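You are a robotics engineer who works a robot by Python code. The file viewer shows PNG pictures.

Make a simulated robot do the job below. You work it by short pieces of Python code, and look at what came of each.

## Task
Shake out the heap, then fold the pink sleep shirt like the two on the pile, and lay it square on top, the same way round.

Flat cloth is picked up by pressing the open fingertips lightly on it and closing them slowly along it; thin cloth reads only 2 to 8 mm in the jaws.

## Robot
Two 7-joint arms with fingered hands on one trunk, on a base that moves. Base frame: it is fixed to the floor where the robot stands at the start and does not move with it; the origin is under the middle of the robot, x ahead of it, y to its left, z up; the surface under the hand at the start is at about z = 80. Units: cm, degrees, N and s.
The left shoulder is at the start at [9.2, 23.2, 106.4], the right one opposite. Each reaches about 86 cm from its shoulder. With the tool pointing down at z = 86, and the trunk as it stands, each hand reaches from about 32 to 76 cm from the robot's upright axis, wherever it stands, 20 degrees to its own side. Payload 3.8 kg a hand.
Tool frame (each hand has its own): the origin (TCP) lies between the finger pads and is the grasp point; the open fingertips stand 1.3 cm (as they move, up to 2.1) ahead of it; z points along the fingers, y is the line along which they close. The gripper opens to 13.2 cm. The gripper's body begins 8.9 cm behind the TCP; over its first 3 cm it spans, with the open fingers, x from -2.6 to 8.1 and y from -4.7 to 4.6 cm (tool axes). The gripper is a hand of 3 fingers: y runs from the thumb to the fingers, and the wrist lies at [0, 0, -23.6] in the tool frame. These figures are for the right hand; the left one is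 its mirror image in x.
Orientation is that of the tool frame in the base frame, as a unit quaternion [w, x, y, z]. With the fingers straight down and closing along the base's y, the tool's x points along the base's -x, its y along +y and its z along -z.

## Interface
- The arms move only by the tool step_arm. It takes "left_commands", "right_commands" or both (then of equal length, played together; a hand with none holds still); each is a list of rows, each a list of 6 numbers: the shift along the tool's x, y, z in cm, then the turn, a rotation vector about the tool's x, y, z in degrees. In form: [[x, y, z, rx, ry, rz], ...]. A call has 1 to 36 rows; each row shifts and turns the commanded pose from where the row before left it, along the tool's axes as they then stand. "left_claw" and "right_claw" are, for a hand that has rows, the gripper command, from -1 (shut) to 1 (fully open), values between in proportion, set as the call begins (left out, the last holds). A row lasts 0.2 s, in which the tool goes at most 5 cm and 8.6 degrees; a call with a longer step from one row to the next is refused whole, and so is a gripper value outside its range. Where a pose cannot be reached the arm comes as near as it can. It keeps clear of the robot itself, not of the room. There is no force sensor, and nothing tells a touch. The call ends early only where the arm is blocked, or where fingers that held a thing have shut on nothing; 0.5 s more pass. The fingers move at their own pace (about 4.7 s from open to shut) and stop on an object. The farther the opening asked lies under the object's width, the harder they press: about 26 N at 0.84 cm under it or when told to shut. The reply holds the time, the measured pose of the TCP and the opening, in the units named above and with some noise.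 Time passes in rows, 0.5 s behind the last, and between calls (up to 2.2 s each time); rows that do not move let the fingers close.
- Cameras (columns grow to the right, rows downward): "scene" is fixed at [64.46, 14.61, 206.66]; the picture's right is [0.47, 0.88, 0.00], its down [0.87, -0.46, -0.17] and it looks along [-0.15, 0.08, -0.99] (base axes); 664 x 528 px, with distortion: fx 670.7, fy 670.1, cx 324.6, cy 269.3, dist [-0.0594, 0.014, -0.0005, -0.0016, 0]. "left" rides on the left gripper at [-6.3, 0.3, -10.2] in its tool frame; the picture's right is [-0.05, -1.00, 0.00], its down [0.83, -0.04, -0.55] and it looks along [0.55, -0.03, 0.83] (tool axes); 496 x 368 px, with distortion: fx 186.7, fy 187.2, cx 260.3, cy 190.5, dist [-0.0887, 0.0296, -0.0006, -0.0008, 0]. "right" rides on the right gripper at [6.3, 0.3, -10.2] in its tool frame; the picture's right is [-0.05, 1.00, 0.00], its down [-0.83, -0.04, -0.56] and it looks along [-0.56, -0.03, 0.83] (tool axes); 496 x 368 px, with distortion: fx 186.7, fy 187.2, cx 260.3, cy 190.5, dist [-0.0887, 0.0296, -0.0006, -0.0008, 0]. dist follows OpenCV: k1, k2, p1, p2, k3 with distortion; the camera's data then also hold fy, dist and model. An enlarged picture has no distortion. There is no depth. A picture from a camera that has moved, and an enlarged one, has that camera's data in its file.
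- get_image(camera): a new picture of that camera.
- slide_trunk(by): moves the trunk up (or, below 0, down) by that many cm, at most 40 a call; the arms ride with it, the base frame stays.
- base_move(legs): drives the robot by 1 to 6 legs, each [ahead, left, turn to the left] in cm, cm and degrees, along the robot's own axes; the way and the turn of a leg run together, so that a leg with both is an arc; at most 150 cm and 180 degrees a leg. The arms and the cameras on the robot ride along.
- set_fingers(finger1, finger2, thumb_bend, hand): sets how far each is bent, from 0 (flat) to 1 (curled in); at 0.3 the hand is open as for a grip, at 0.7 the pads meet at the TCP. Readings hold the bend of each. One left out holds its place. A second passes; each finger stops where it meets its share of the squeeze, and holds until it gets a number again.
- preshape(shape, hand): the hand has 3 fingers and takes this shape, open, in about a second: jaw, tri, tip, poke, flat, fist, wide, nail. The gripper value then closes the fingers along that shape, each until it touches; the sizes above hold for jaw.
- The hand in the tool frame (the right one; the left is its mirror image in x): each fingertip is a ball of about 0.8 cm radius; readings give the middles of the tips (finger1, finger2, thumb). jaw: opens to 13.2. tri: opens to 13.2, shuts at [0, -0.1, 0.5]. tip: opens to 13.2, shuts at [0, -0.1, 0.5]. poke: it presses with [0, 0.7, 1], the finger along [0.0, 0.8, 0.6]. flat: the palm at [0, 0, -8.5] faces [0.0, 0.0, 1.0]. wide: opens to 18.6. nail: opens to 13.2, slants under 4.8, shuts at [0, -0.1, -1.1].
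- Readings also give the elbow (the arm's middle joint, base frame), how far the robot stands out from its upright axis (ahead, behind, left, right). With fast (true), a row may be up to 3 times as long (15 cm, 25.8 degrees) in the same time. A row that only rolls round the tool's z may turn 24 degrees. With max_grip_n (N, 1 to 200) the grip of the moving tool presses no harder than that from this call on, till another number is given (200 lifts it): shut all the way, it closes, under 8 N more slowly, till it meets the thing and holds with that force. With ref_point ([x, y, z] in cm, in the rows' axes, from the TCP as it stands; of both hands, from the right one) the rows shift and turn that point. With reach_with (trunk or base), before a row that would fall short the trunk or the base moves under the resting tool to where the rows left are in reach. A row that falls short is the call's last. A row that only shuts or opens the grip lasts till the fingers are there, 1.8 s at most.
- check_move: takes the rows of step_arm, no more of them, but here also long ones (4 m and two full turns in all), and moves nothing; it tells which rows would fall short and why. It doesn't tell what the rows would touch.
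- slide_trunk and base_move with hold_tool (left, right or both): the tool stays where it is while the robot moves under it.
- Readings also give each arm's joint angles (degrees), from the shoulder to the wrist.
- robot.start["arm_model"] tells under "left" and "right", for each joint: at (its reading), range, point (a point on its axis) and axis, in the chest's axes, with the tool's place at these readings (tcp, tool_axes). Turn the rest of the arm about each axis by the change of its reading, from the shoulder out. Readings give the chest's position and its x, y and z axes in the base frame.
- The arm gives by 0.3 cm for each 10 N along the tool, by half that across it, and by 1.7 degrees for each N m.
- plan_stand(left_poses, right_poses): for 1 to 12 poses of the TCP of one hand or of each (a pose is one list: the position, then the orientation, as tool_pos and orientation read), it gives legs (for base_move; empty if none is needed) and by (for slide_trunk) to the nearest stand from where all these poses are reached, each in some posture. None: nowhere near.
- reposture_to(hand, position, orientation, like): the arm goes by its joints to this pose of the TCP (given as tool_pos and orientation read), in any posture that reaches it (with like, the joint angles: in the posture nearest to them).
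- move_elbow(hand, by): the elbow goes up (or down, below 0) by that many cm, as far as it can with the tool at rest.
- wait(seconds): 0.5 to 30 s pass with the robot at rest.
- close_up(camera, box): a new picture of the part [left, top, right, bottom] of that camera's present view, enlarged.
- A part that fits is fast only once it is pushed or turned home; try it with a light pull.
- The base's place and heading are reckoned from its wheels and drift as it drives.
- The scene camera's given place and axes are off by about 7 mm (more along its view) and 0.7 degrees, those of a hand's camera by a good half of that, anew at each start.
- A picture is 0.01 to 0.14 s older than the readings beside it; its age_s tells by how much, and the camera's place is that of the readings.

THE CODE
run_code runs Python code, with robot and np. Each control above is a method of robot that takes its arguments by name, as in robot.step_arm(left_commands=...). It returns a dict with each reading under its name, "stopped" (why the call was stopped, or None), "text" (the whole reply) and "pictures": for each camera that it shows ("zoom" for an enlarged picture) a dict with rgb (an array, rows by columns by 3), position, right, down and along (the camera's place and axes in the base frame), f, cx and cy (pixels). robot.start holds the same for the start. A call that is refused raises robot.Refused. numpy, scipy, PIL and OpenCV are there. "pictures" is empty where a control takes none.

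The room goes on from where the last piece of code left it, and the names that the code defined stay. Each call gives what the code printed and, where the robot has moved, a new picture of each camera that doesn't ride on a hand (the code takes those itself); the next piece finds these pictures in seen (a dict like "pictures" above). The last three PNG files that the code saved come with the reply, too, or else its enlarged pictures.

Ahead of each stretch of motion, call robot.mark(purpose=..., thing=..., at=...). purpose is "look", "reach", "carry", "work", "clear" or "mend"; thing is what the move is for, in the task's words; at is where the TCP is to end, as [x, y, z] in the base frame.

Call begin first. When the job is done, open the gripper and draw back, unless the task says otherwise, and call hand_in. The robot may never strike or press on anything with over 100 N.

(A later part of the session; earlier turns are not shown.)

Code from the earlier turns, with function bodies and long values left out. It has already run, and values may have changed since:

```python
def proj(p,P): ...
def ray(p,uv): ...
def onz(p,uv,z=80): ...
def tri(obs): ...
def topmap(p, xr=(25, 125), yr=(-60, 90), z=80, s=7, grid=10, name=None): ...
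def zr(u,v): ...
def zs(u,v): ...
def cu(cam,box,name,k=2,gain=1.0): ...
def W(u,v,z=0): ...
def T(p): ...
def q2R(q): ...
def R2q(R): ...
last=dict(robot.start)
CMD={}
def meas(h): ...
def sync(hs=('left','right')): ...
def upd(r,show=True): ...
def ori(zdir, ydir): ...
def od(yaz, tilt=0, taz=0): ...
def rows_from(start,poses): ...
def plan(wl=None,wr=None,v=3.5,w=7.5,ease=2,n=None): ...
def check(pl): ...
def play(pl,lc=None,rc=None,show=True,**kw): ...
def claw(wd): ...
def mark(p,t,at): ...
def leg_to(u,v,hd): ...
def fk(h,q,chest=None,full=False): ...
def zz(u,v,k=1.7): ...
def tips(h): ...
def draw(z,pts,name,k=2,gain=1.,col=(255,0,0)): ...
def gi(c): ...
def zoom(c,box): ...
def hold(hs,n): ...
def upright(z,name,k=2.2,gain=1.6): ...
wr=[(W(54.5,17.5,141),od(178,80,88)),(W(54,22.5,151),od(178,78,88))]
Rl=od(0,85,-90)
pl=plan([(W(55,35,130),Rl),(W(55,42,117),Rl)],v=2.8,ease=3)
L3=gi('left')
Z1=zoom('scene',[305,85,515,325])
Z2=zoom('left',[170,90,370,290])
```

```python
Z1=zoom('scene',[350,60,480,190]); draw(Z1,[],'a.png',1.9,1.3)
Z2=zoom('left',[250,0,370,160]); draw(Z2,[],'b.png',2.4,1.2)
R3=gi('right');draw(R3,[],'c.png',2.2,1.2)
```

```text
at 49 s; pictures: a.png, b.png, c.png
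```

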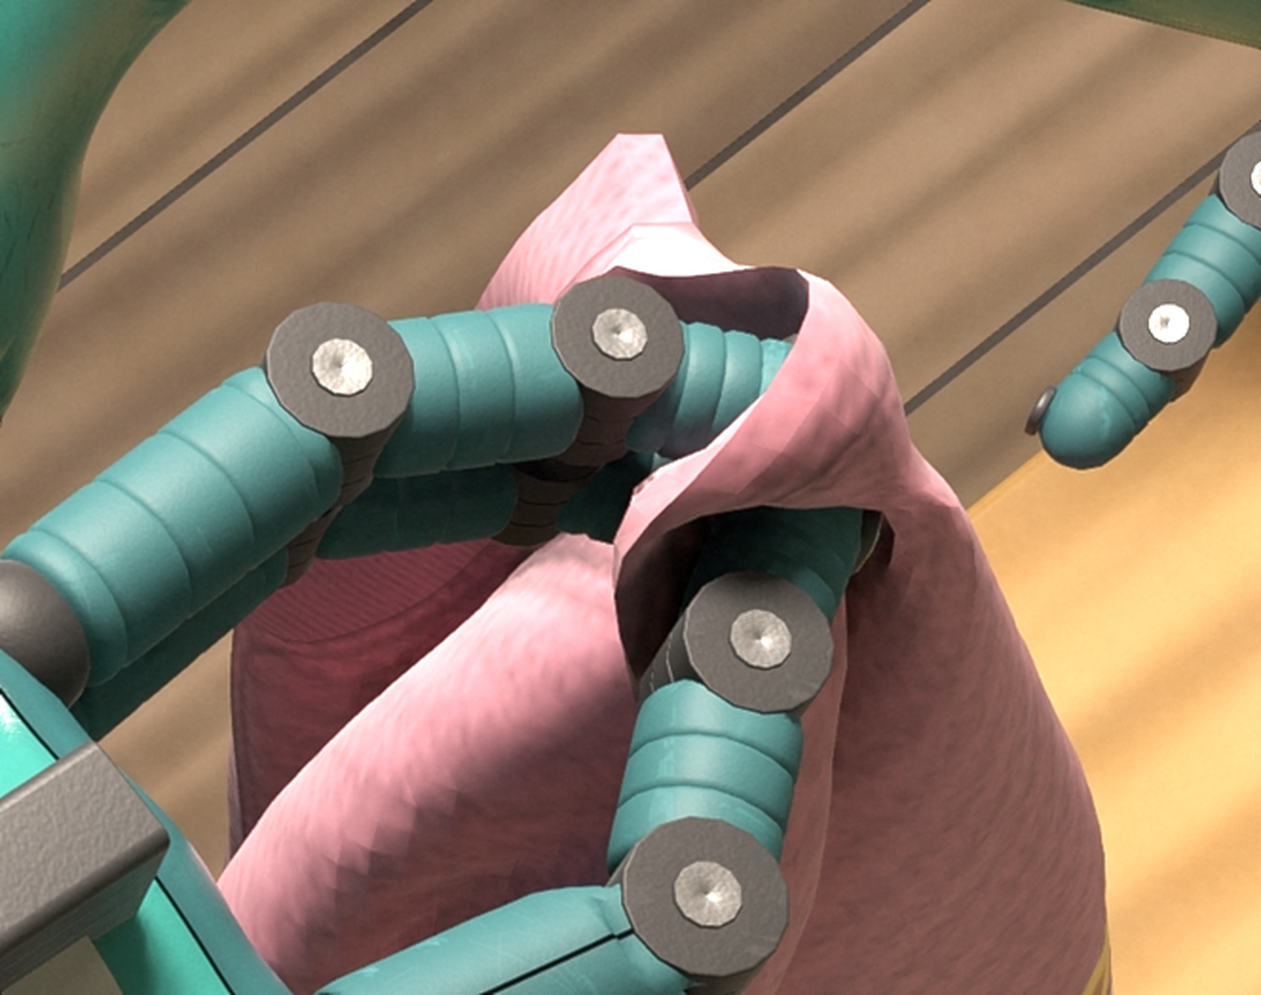

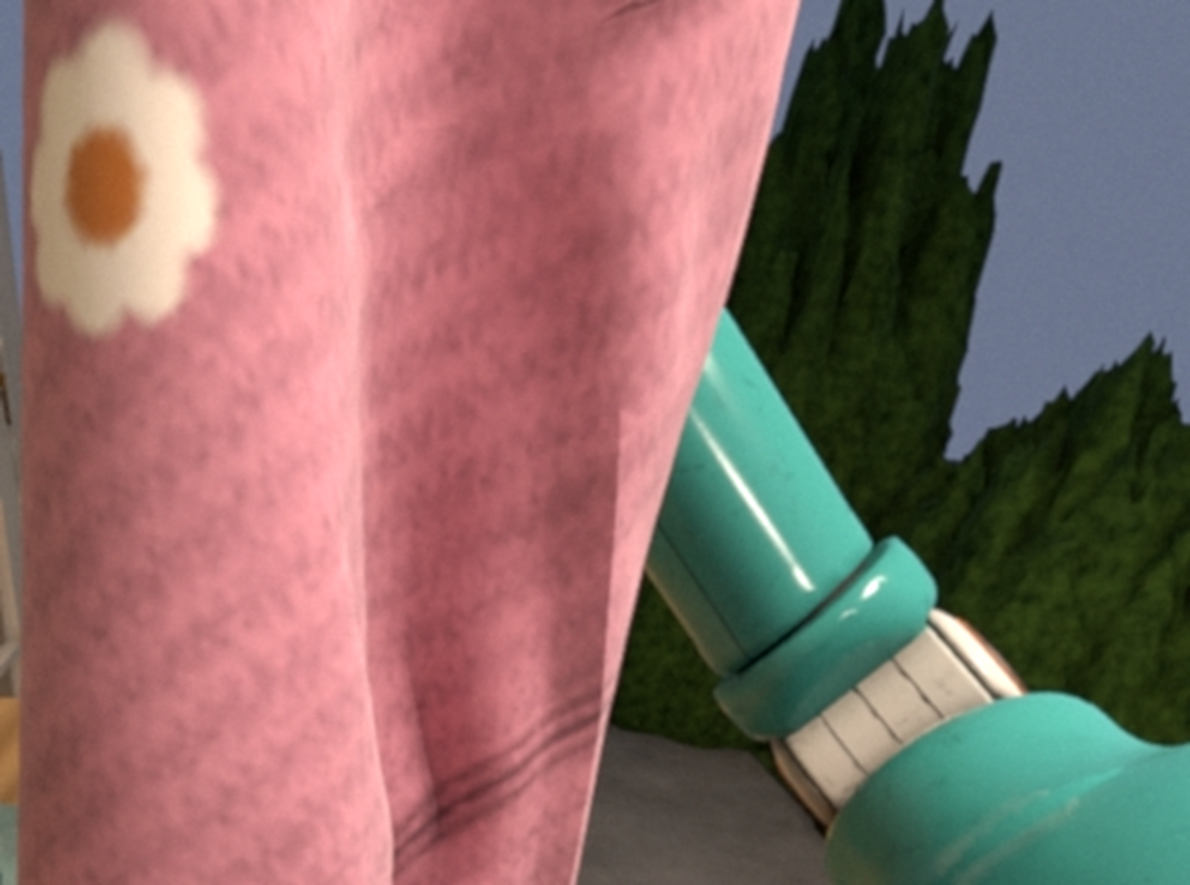

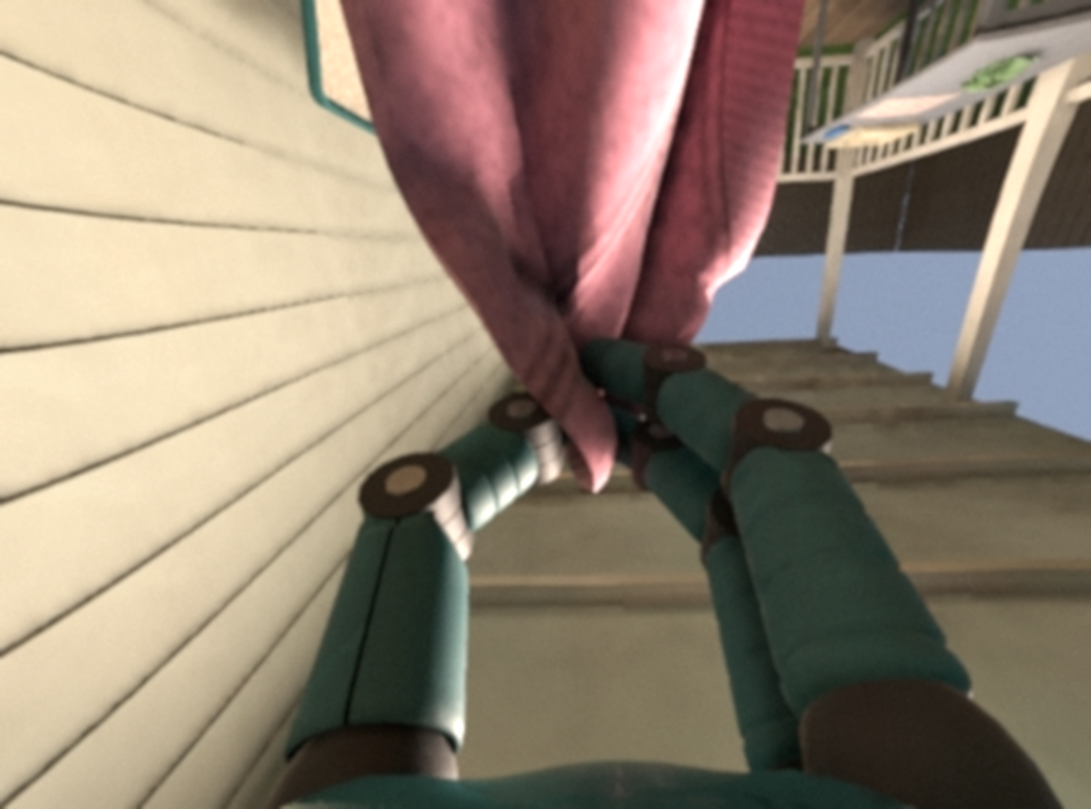

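```python
for s_ in [(233,640),(231,760),(235,860)]:
    X,e=tri([(Z2,zz(606,700,2.4)),(Z1,zz(*s_,1.9))]);print(T(X),np.round(e,2))
wl=[(W(47,40,116.5),od(40,85,-50))]; wr=[(W(57,22,151),od(125,78,35))]
pl=plan(wl,wr,v=3,w=5,ease=3)
check(pl)
```

```text
[ 45.42  26.65 116.47] [2.1 2.1]
[ 46.06  25.56 115.86] [1.11 1.11]
[ 46.65  24.71 115.4 ] [0.26 0.26]
left hand would fall short: row 11, 12, 13 (row 11: joint 4 at its end (1 is at the shoulder); short by 0.7 cm and 3.0 degrees; the last pose is in reach with the trunk moved by -10.0 cm; with reach_with the robot looks for a place from which the rows are in reach)
left fingertips at the last pose, as now bent (base frame): [[41.6, 51.7, 117.7], [41.4, 51.9, 115.3], [35.3, 44.3, 116.5]]
right fingertips at the last pose, as now bent (base frame): [[51.4, 33.3, 149.7], [51.9, 33.6, 152.0], [52.4, 32.6, 150.9]]
at 49 s; pictures: scene
```

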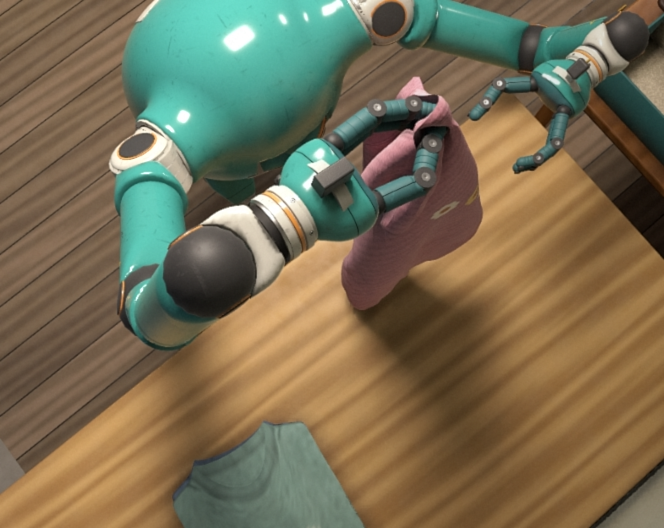

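```python
wl=[(W(55,39,117),od(30,85,-60))]; wr=[(W(62,20,151),od(108,78,18))]
pl=plan(wl,wr,v=3,w=5.5,ease=3)
r=check(pl)
if 'short' not in r['text']:
    mark('reach','pink sleep shirt',wl[-1][0])
    play(pl,lc=claw(7))
```

```text
every row is in reach
left fingertips at the last pose, as now bent (base frame): [[50.1, 51.7, 118.2], [50.0, 51.9, 115.8], [42.7, 45.5, 117.0]]
right fingertips at the last pose, as now bent (base frame): [[56.9, 32.3, 149.7], [57.4, 32.5, 152.0], [57.6, 31.4, 150.9]]
t 52.6 stopped None base [8.93, 26.22, 11.2] chest [13.51, 26.94, 104.93]
  left uvz [ 54.95  38.87 116.97] err [-0.05 -0.13 -0.03] aerr 0.2 w 6.87 q [54.2, 67.9, 31.2, 136.9, -77.2, 59.2, -78.7] elb [36.77 75.1  94.58]
  right uvz [ 61.92  19.87 151.05] err [-0.08 -0.13  0.05] aerr 0.2 w 0.0 q [165.4, 47.7, -45.2, 73.2, 64.4, -96.2, -48.6] elb [ 42.35  -4.98 131.99]
at 53 s; pictures: scene
```

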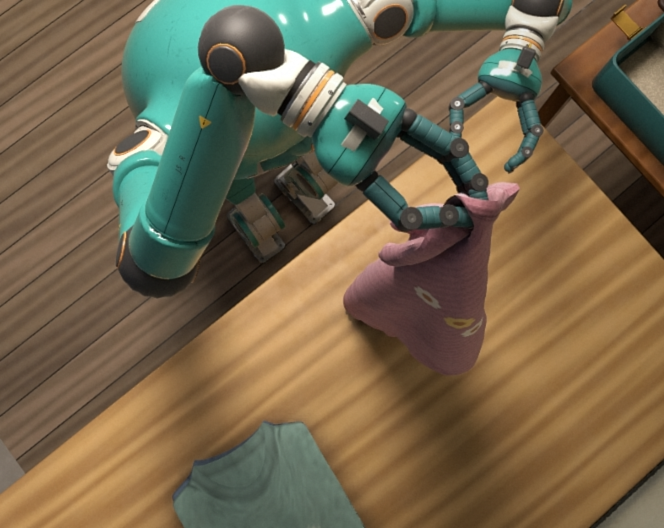

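```python
L3=gi('left');draw(L3,[],'a.png',2.2,1.2)
Z1=zoom('scene',[370,130,560,320]); draw(Z1,list(tips('left')),'b.png',1.9,1.5)
Z2=zoom('left',[170,30,370,230]); draw(Z2,[],'c.png',2.4,1.3)
```

```text
at 56 s; pictures: a.png, b.png, c.png
```

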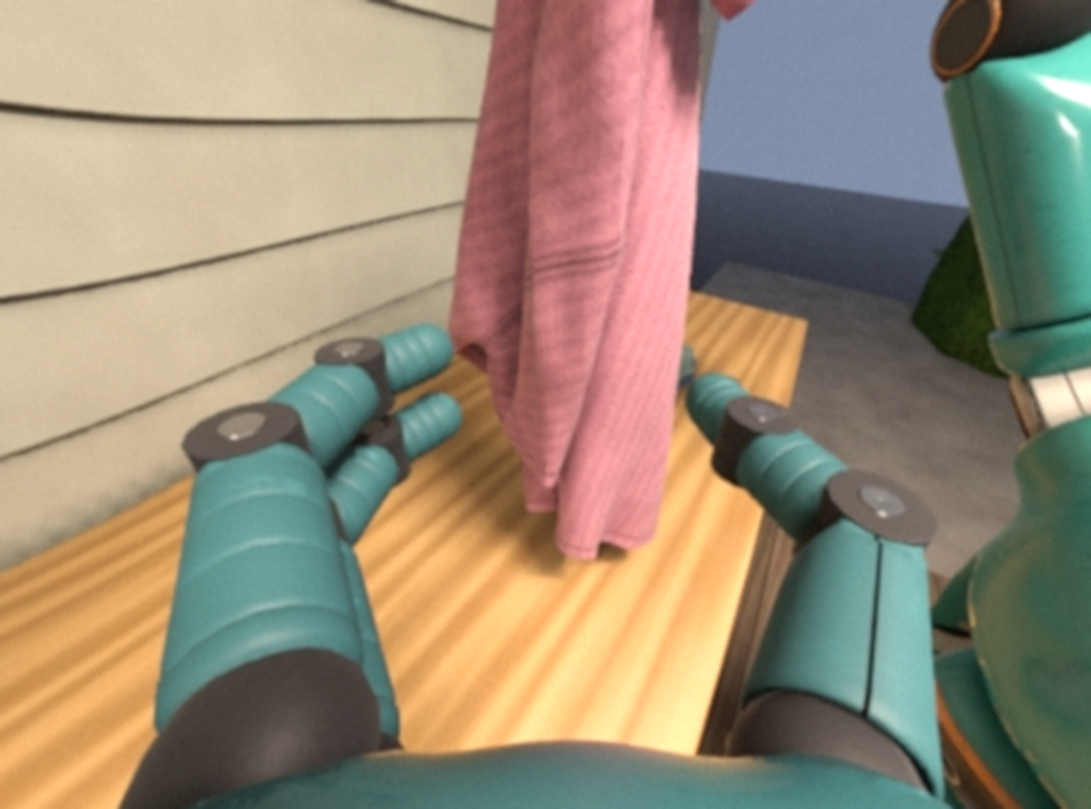

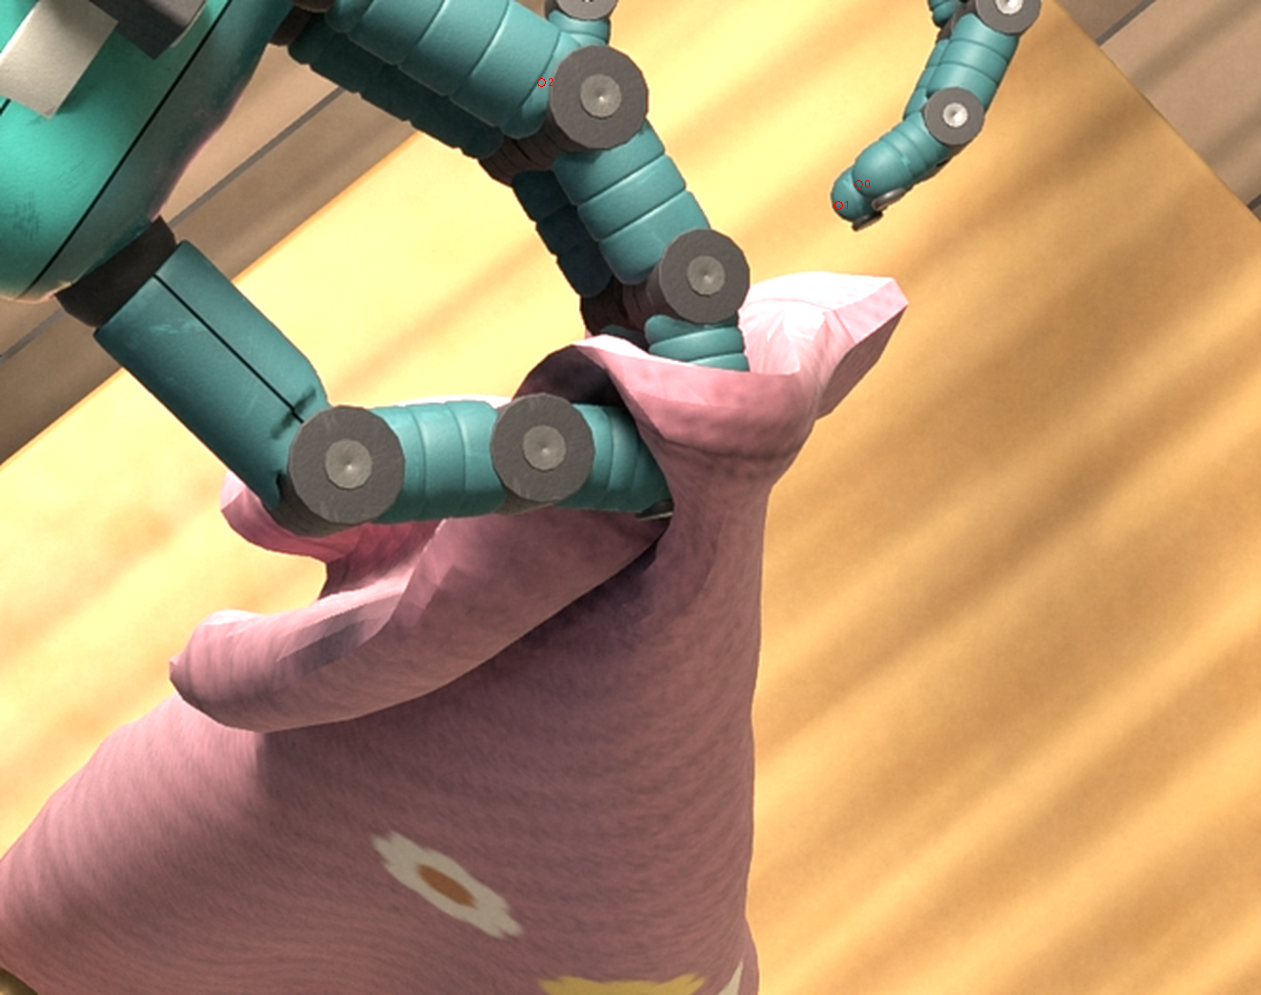

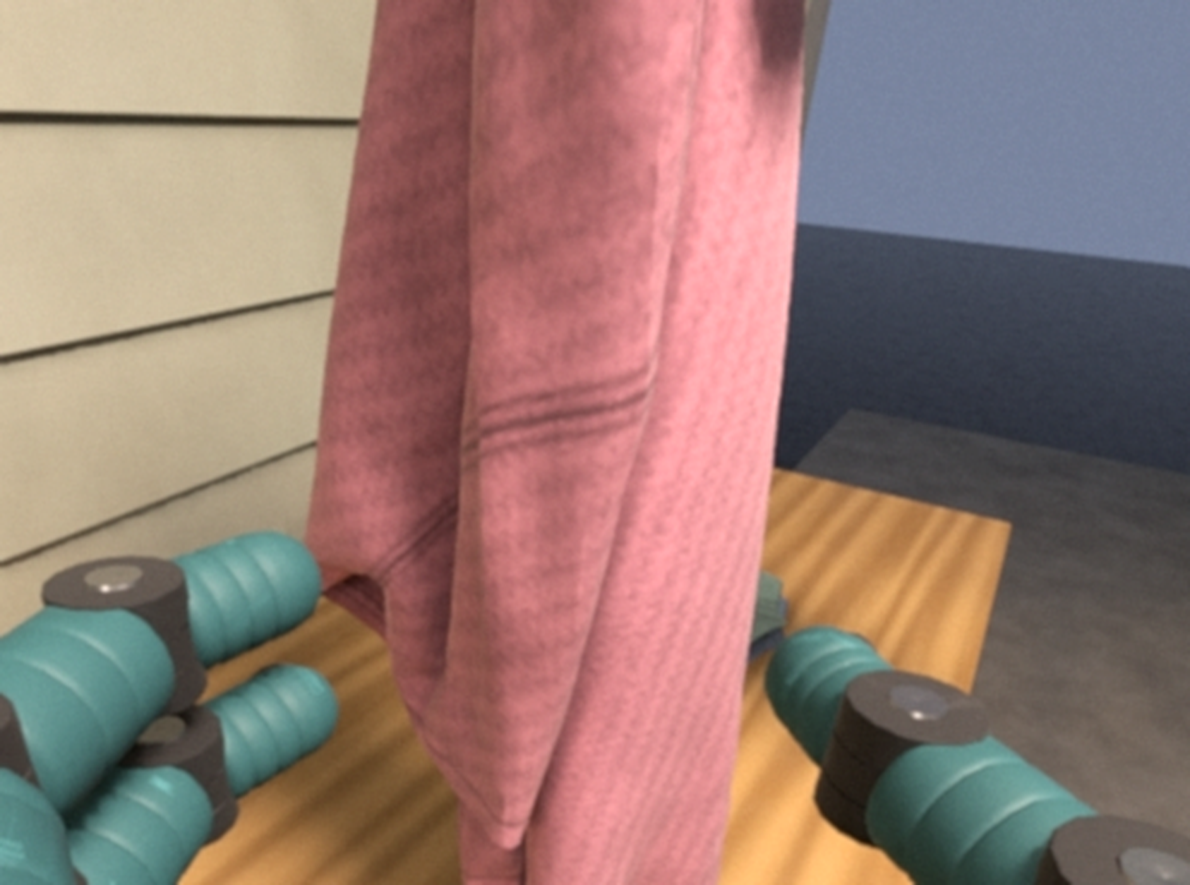

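```python
print(T(onz(Z2,[zz(648,390,2.4),zz(465,440,2.4)],115.3)))
wl=[(W(62.5,35,118),od(40,85,-50))]; wr=[(W(68,19,151),od(82,78,-8))]
pl=plan(wl,wr,v=2,w=4,ease=3)
r=check(pl)
if 'short' not in r['text']:
    mark('reach','pink sleep shirt',wl[-1][0])
    play(pl,lc=claw(6))
```

```text
[[ 62.31  18.45 115.3 ]
 [ 64.74  27.09 115.3 ]]
every row is in reach
left fingertips at the last pose, as now bent (base frame): [[57.4, 49.5, 119.2], [57.3, 49.7, 116.8], [51.8, 42.9, 118.0]]
right fingertips at the last pose, as now bent (base frame): [[63.2, 32.6, 149.7], [63.8, 32.4, 152.0], [63.3, 31.4, 150.9]]
t 59.0 stopped None base [8.93, 26.22, 11.2] chest [13.5, 26.94, 104.95]
  left uvz [ 62.48  34.89 118.02] err [-0.02 -0.11  0.02] aerr 0.3 w 5.96 q [70.7, 74.3, 5.3, 133.8, -101.1, 51.4, -61.2] elb [ 40.48  74.38 100.4 ]
  right uvz [ 67.98  18.77 150.99] err [-0.02 -0.23 -0.01] aerr 0.1 w 0.0 q [169.6, 34.4, -55.8, 54.3, 44.8, -101.6, -45.1] elb [ 41.49   2.94 133.18]
at 59 s; pictures: scene
```

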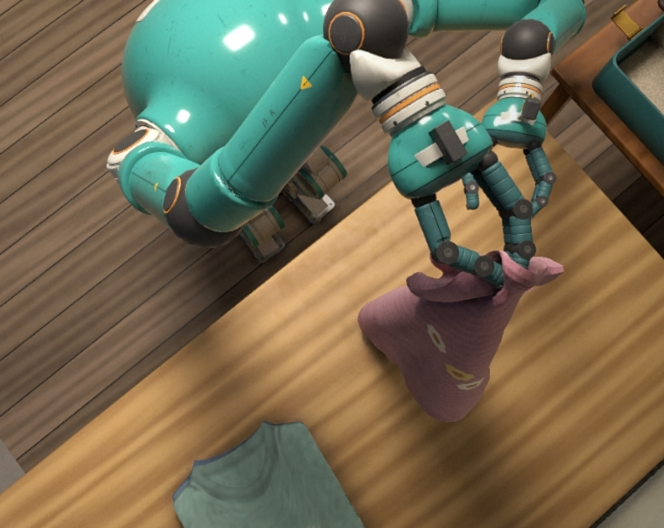

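```python
Z1=zoom('scene',[420,180,590,350]); draw(Z1,list(tips('left')),'b.png',1.6,1.5)
Z2=zoom('left',[170,30,370,230]); draw(Z2,[],'c.png',2.4,1.3)
```

```text
at 62 s; pictures: b.png, c.png
```

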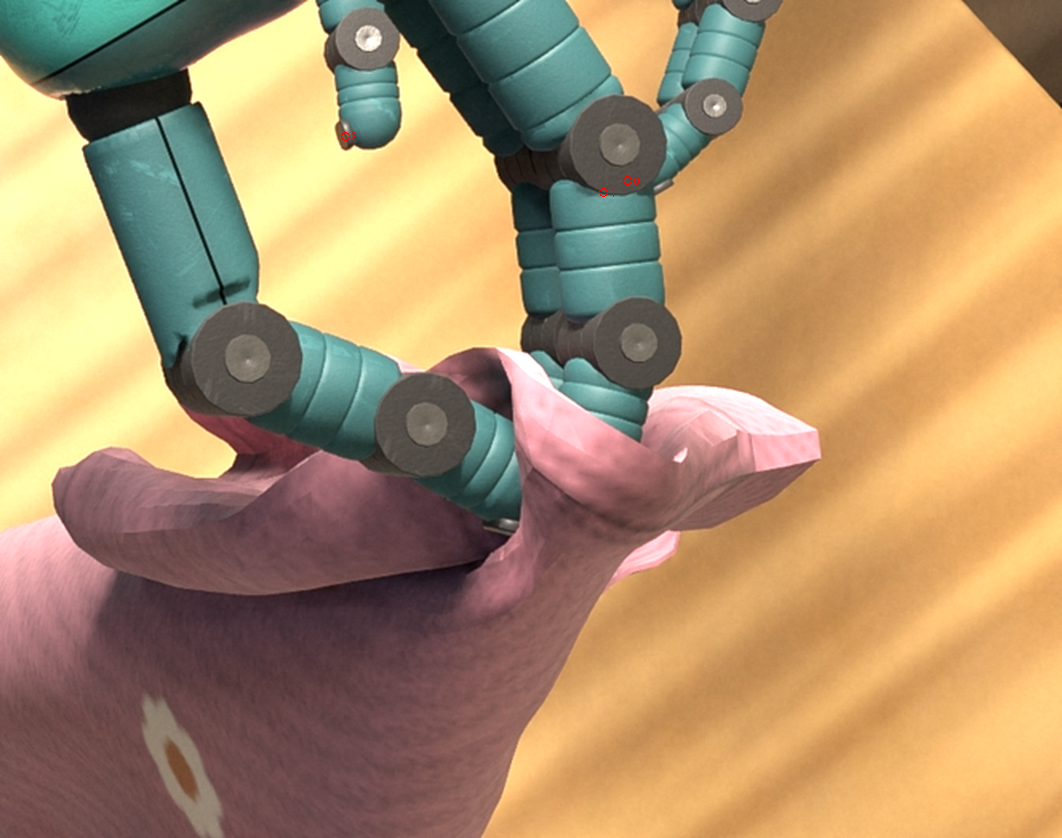

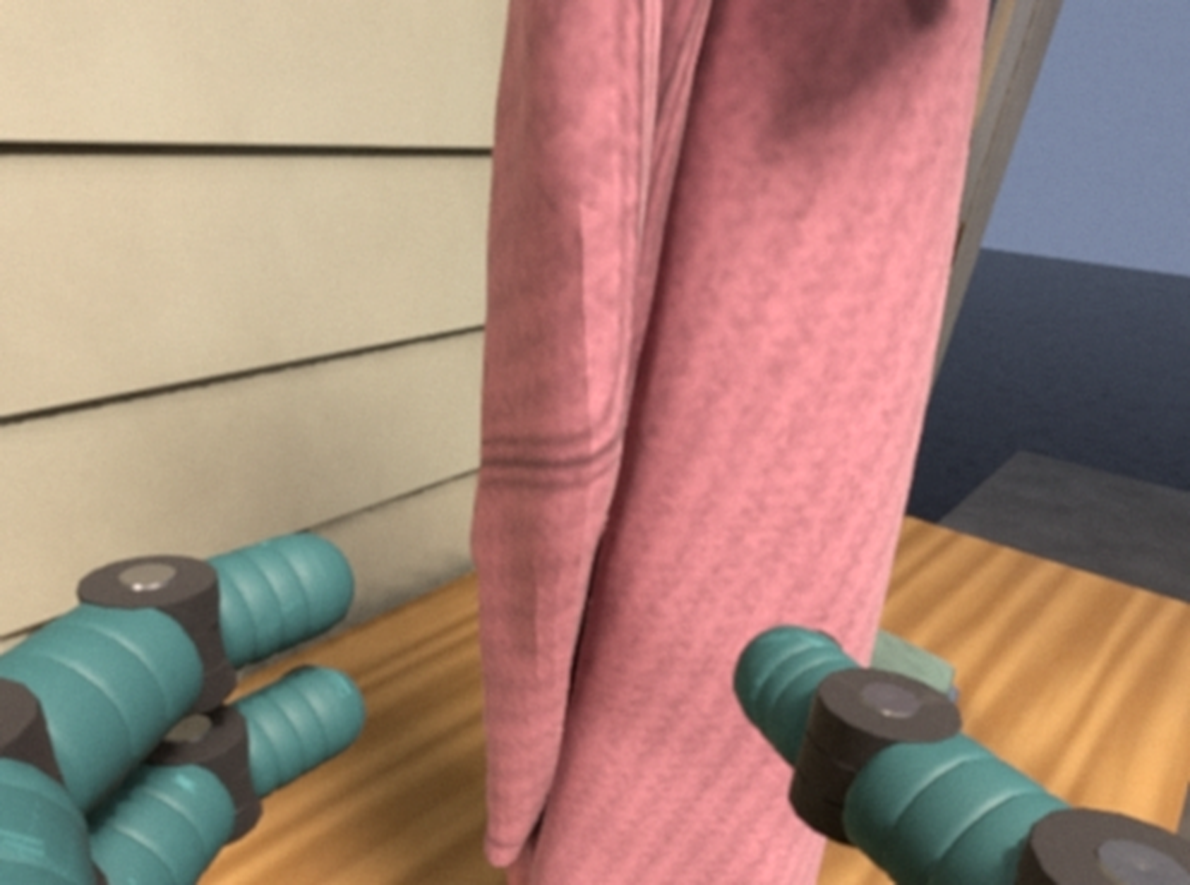

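```python
print(T(Z2['position']),T(ray(Z2,[zz(615,448,2.4),zz(485,458,2.4),zz(555,462,2.4)])))
for zq in (114.5,115.3,116): print(T(onz(Z2,[zz(615,448,2.4),zz(485,458,2.4),zz(555,462,2.4)],zq)).tolist())
Rl=od(42,85,-48)
mark('reach','pink sleep shirt',W(66.5,30.3,116.5))
play(plan([(W(66.5,30.3,116.5),Rl)],n=6),lc=claw(4))
Z3=zoom('left',[170,30,370,230]); draw(Z3,[],'c.png',2.4,1.3)
```

```text
[ 56.61  42.44 125.19] [[ 0.53 -0.78 -0.34]
 [ 0.65 -0.68 -0.35]
 [ 0.58 -0.73 -0.36]]
[[73.44509938509349, 17.62815996243966, 114.5], [76.06774521065581, 22.095654086331454, 114.5], [74.08772174764775, 20.470616189298344, 114.5]]
[[72.18485646185336, 19.48490043869666, 115.3], [74.61123318915097, 23.618063851726575, 115.3], [72.77938734732217, 22.11463777112251, 115.3]]
[[71.08214390401824, 21.109548355421545, 116.0], [73.33678517033421, 24.950172396447318, 116.0], [71.63459474703728, 23.553156655218668, 116.0]]
t 63.1 stopped None base [8.93, 26.22, 11.2] chest [13.5, 26.94, 104.96]
  left uvz [ 66.43  30.22 116.49] err [-0.07 -0.08 -0.01] aerr 0.1 w 3.89 q [81.4, 66.3, -10.7, 131.2, -117.2, 53.7, -54.6] elb [45.32 70.44 99.9 ]
  right uvz [ 67.96  18.79 150.99] err [-0.04 -0.21 -0.01] aerr 0.1 w 0.0 q [169.6, 34.4, -55.8, 54.4, 44.8, -101.6, -45.1] elb [ 41.48   2.84 133.21]
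at 63 s; pictures: scene, c.png
```

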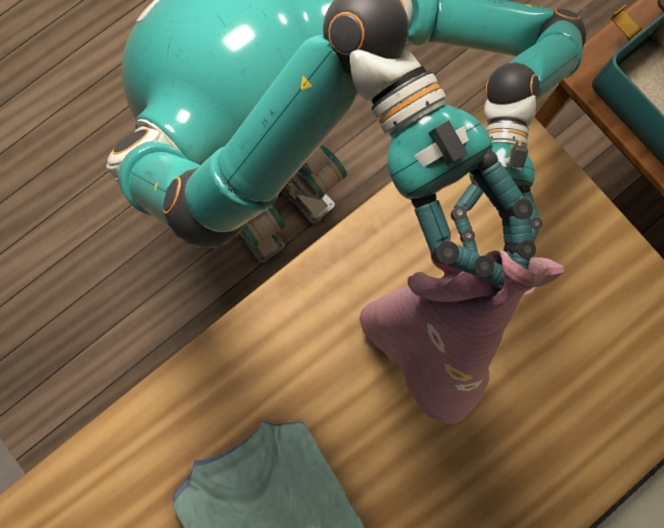

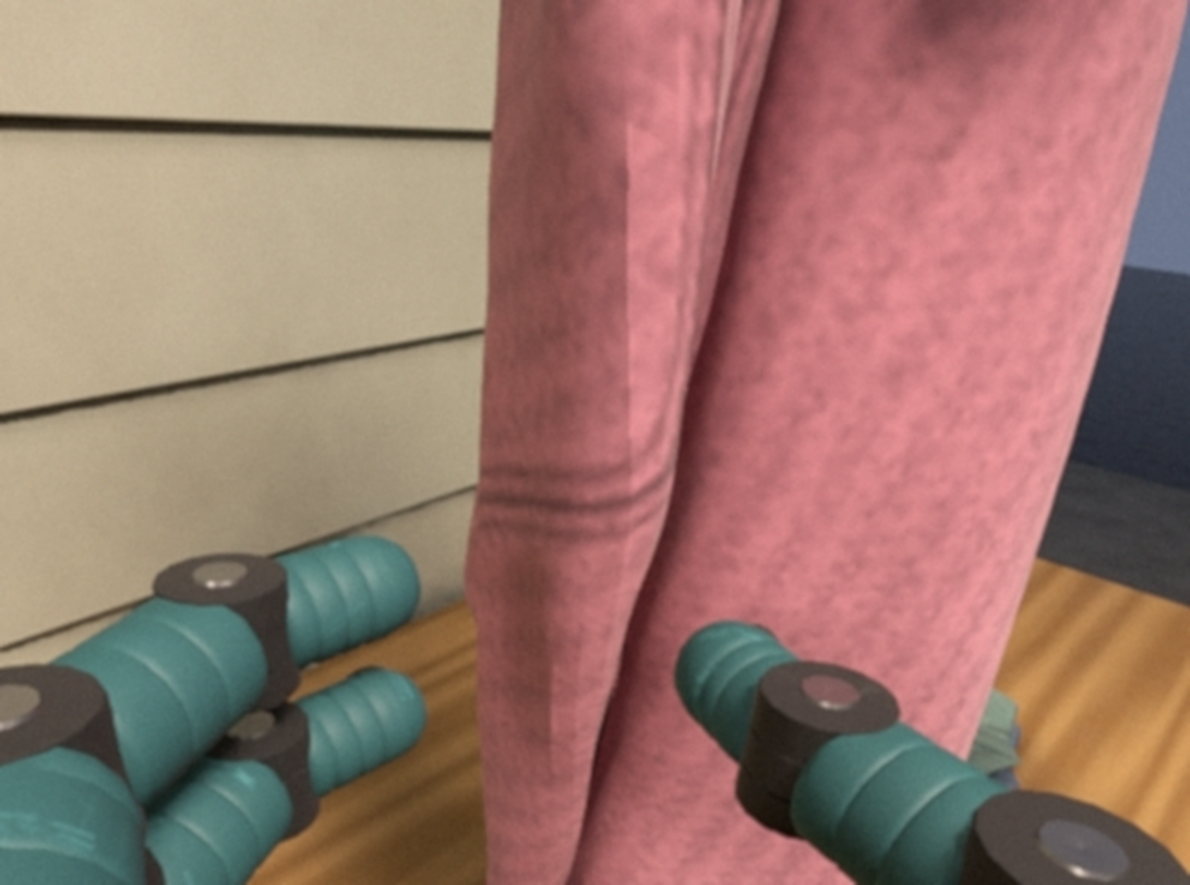

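```python
for a,b in [((483,456),(478,492)),((619,446),(669,482)),((585,462),(630,505)),((581,203),(627,120)),((473,545),(466,580)),((915,450),(1062,480))]:
    X,e=tri([(Z2,zz(*a,2.4)),(Z3,zz(*b,2.4))]);print(T(X),np.round(e,2))
print(T(Z3['position']),T(tips('left')),proj(Z3,tips('left'))*2.4)
```

```text
[ 72.04  26.36 116.76] [0.03 0.03]
[ 67.12  26.68 118.54] [0.08 0.08]
[ 67.    28.05 118.56] [0.16 0.16]
[ 68.25  27.31 123.36] [0.09 0.09]
[ 76.56  22.43 111.1 ] [0.17 0.17]
[ 62.87  17.18 117.33] [0.09 0.09]
[ 60.24  37.51 123.64] [[ 68.97  31.61 117.71]
 [ 68.86  31.73 115.19]
 [ 64.57  28.06 116.49]] [[361.72 585.93]
 [374.89 723.74]
 [725.71 681.24]]
at 63 s; pictures: none, as the robot has not moved
```

```python
G=W(70.1,25.8,120)
mark('reach','pink sleep shirt',G)
play(plan([(G,Rl)],n=5))
Z4=zoom('left',[150,60,390,300]); draw(Z4,[],'c.png',2.4,1.3)
```

```text
t 64.6 stopped None base [8.93, 26.22, 11.3] chest [13.51, 26.93, 104.96]
  left uvz [ 70.    25.67 120.02] err [-0.1  -0.13  0.02] aerr 0.1 w 3.91 q [95.2, 58.2, -20.0, 121.0, -120.7, 57.3, -55.3] elb [ 50.07  65.18 102.4 ]
  right uvz [ 67.98  18.76 150.99] err [-0.02 -0.24 -0.01] aerr 0.1 w 0.0 q [169.6, 34.4, -55.8, 54.4, 44.8, -101.6, -45.1] elb [ 41.5    2.96 133.19]
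at 65 s; pictures: scene, c.png
```

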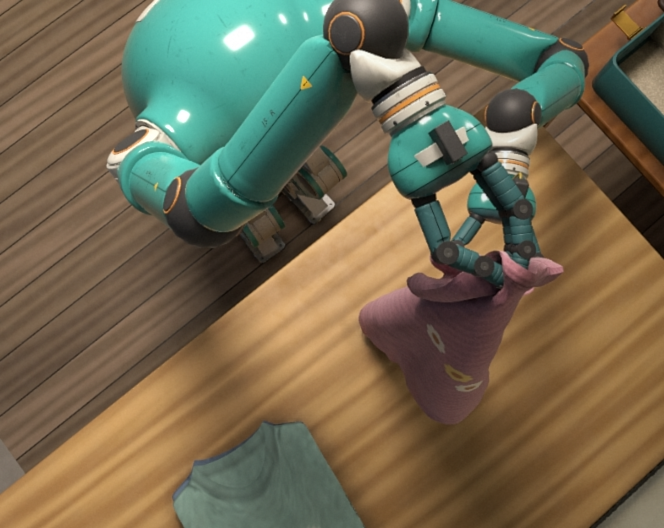

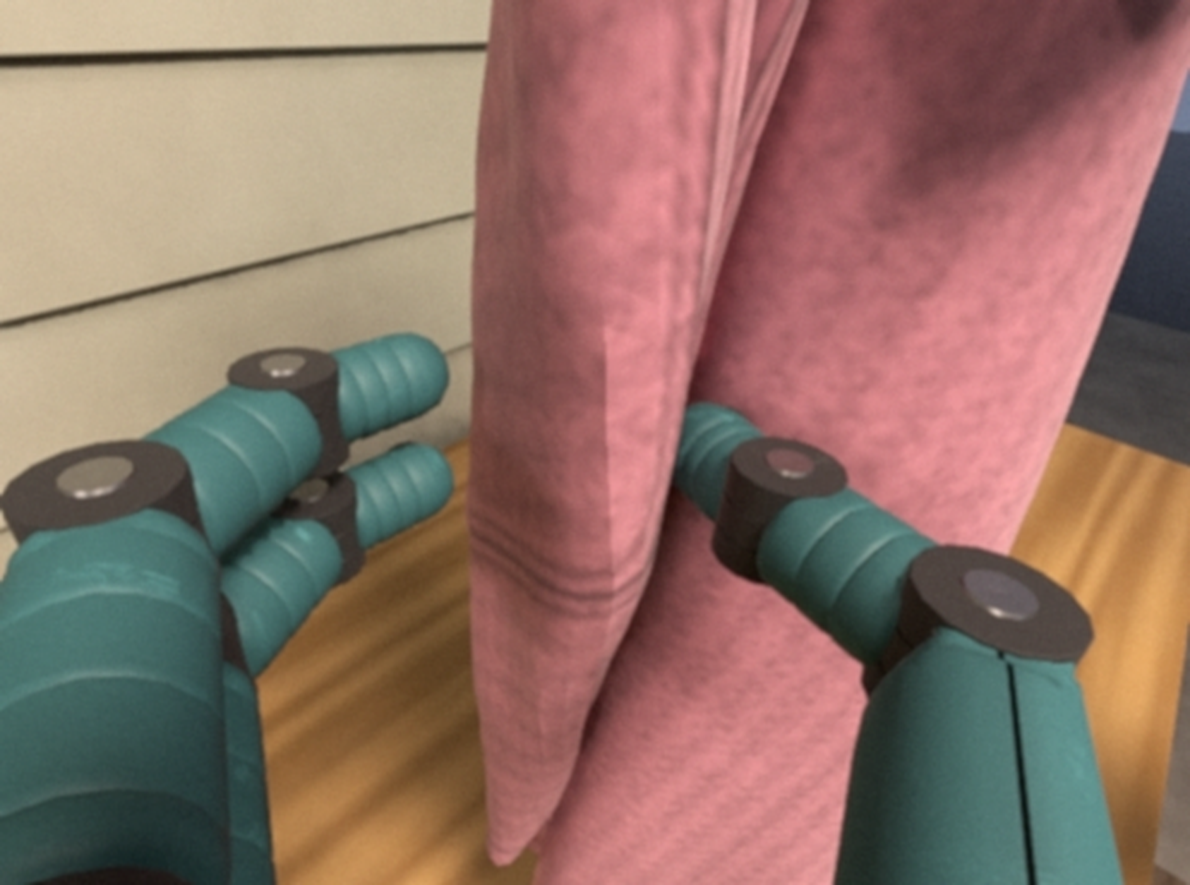

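```python
for a,b in [((478,492),(470,540)),((669,482),(648,568)),((630,505),(610,597)),((627,120),(606,325))]:
    X,e=tri([(Z3,zz(*a,2.4)),(Z4,zz(*b,2.4))]);p,R=meas('left');print(T(X),np.round(e,2),'in tool',R.inv().apply(X-p))
```

```text
[ 72.35  25.93 116.51] [0.07 0.07] in tool [3.38 1.92 1.68]
[ 68.25  24.71 117.71] [0.03 0.03] in tool [ 2.35 -1.94 -0.26]
[ 68.45  25.65 117.44] [0.04 0.04] in tool [ 2.67 -1.16 -0.8 ]
[ 68.76  26.39 123.33] [0.07 0.07] in tool [-3.18 -0.45 -1.66]
at 65 s; pictures: none, as the robot has not moved
```

```python
G2=G+Rl.apply([0,-0.2,0.7])
pl=plan([(G2,Rl)],n=2); pl['left']+= [pl['left'][-1]]*6
play(pl,lc=-1)
print(last['left_fingertips'])
Z4=zoom('left',[150,60,390,300]); draw(Z4,[],'c.png',2.4,1.3)
```

```text
t 67.2 stopped None base [8.93, 26.22, 11.2] chest [13.5, 26.94, 104.95]
  left uvz [ 70.33  25.01 119.93] err [-0.09 -0.14 -0.01] aerr 0.2 w 0.0 q [95.8, 57.1, -20.9, 120.3, -121.8, 57.4, -55.1] elb [ 50.45  64.6  102.3 ]
  right uvz [ 67.98  18.77 150.98] err [-0.02 -0.23 -0.02] aerr 0.1 w 0.0 q [169.5, 34.4, -55.8, 54.4, 44.8, -101.6, -45.1] elb [ 41.49   2.87 133.19]
[[-1.24, 0.38, 0.59], [1.17, 0.38, 0.69], [0.05, -0.81, 0.51]]
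at 68 s; pictures: scene, c.png
```

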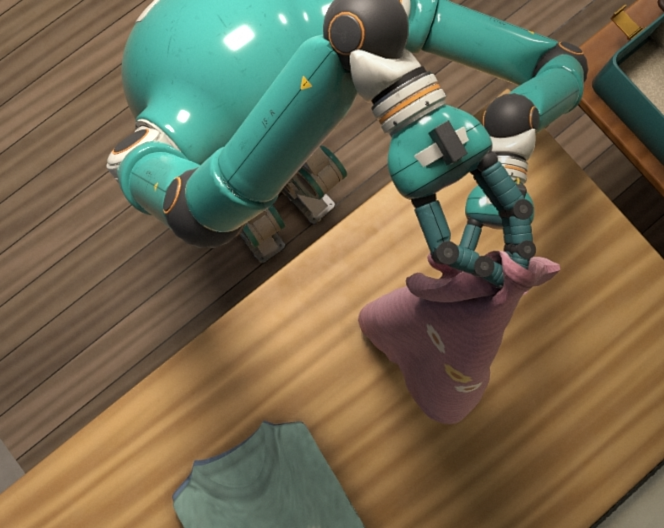

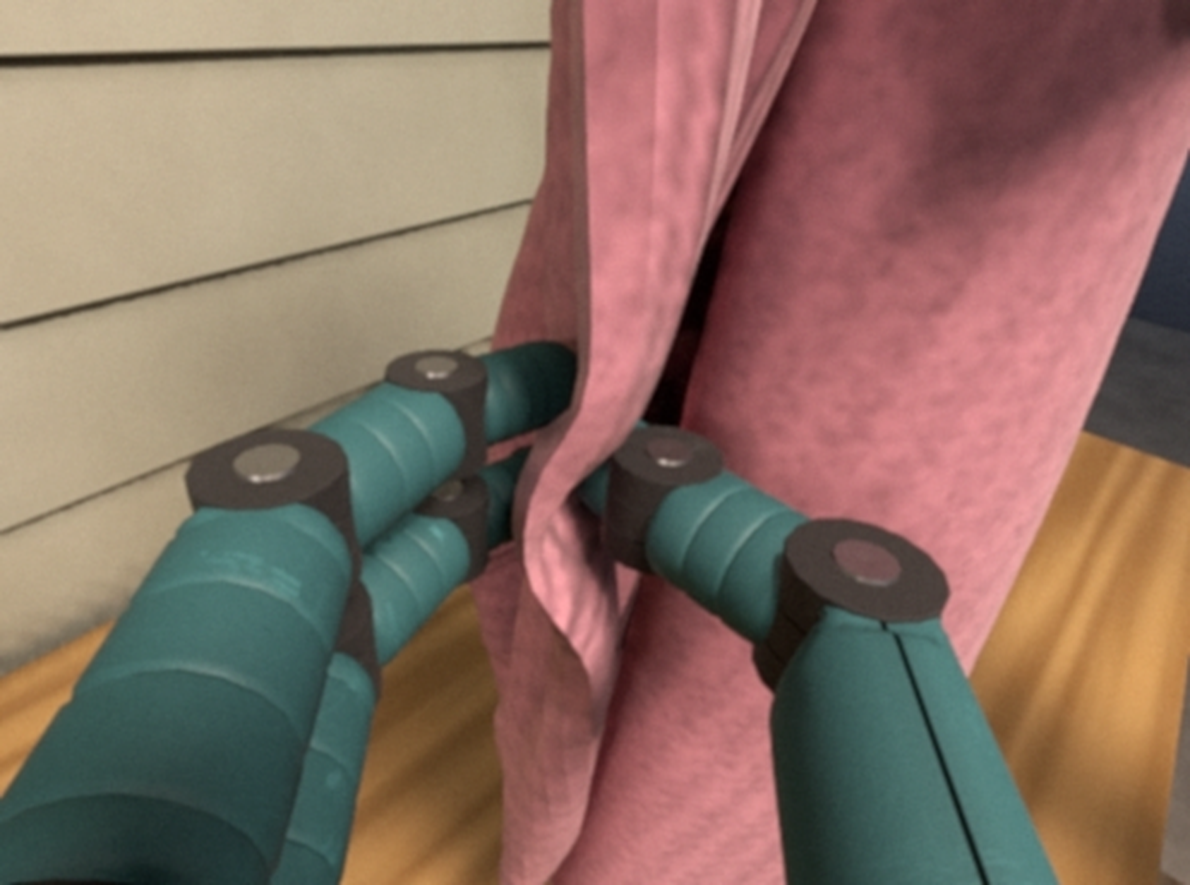

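```python
wl=[(W(65,36,130),od(32,80,-58)),(W(58,42.3,147),od(25,72,-65))]
wr=[(W(63,14,150),od(118,76,28)),(W(58,11.7,147),od(155,72,65))]
pl=plan(wl,wr,v=3,w=6,ease=3)
print([round(float(np.linalg.norm(a[0]-b[0])),1) for a,b in zip(pl['left'],pl['right'])])
r=check(pl)
if 'short' not in r['text']:
    mark('work','pink sleep shirt',wl[-1][0])
    play(pl)
```

```text
[31.7, 31.4, 31.0, 30.7, 30.4, 30.2, 30.0, 29.7, 29.5, 29.4, 29.4, 29.6, 29.9, 30.2, 30.5, 30.6]
every row is in reach
left fingertips at the last pose, as now bent (base frame): [[49.2, 52.2, 148.0], [48.8, 52.8, 145.7], [48.1, 52.0, 146.9]]
right fingertips at the last pose, as now bent (base frame): [[54.0, 23.1, 145.7], [54.4, 23.9, 147.9], [55.1, 23.1, 146.9]]
t 72.0 stopped None base [8.93, 26.22, 11.2] chest [13.5, 26.94, 104.95]
  left uvz [ 57.91  42.12 146.95] err [-0.09 -0.18 -0.05] aerr 0.3 w 0.0 q [146.7, 66.1, -18.2, 62.6, -72.4, 100.8, -91.1] elb [ 44.26  63.6  124.59]
  right uvz [ 57.91  11.48 147.01] err [-0.09 -0.22  0.01] aerr 0.2 w 0.0 q [145.6, 57.2, -13.1, 67.2, 99.4, -99.7, -84.9] elb [ 46.48 -12.33 124.7 ]
at 73 s; pictures: scene
```

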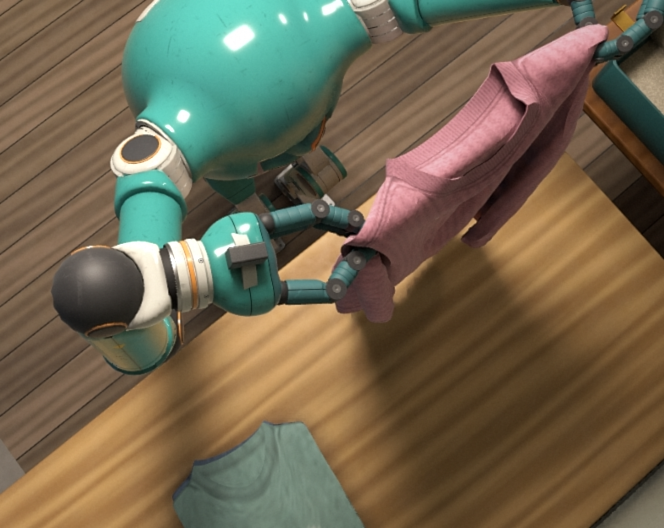

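```python
draw(gi('left'),[],'a.png',2,1.2)
draw(gi('right'),[],'b.png',2,1.2)
Z1=zoom('scene',[250,0,664,340]); draw(Z1,[],'c.png',1.9,1.4)
```

```text
at 75 s; pictures: a.png, b.png, c.png
```

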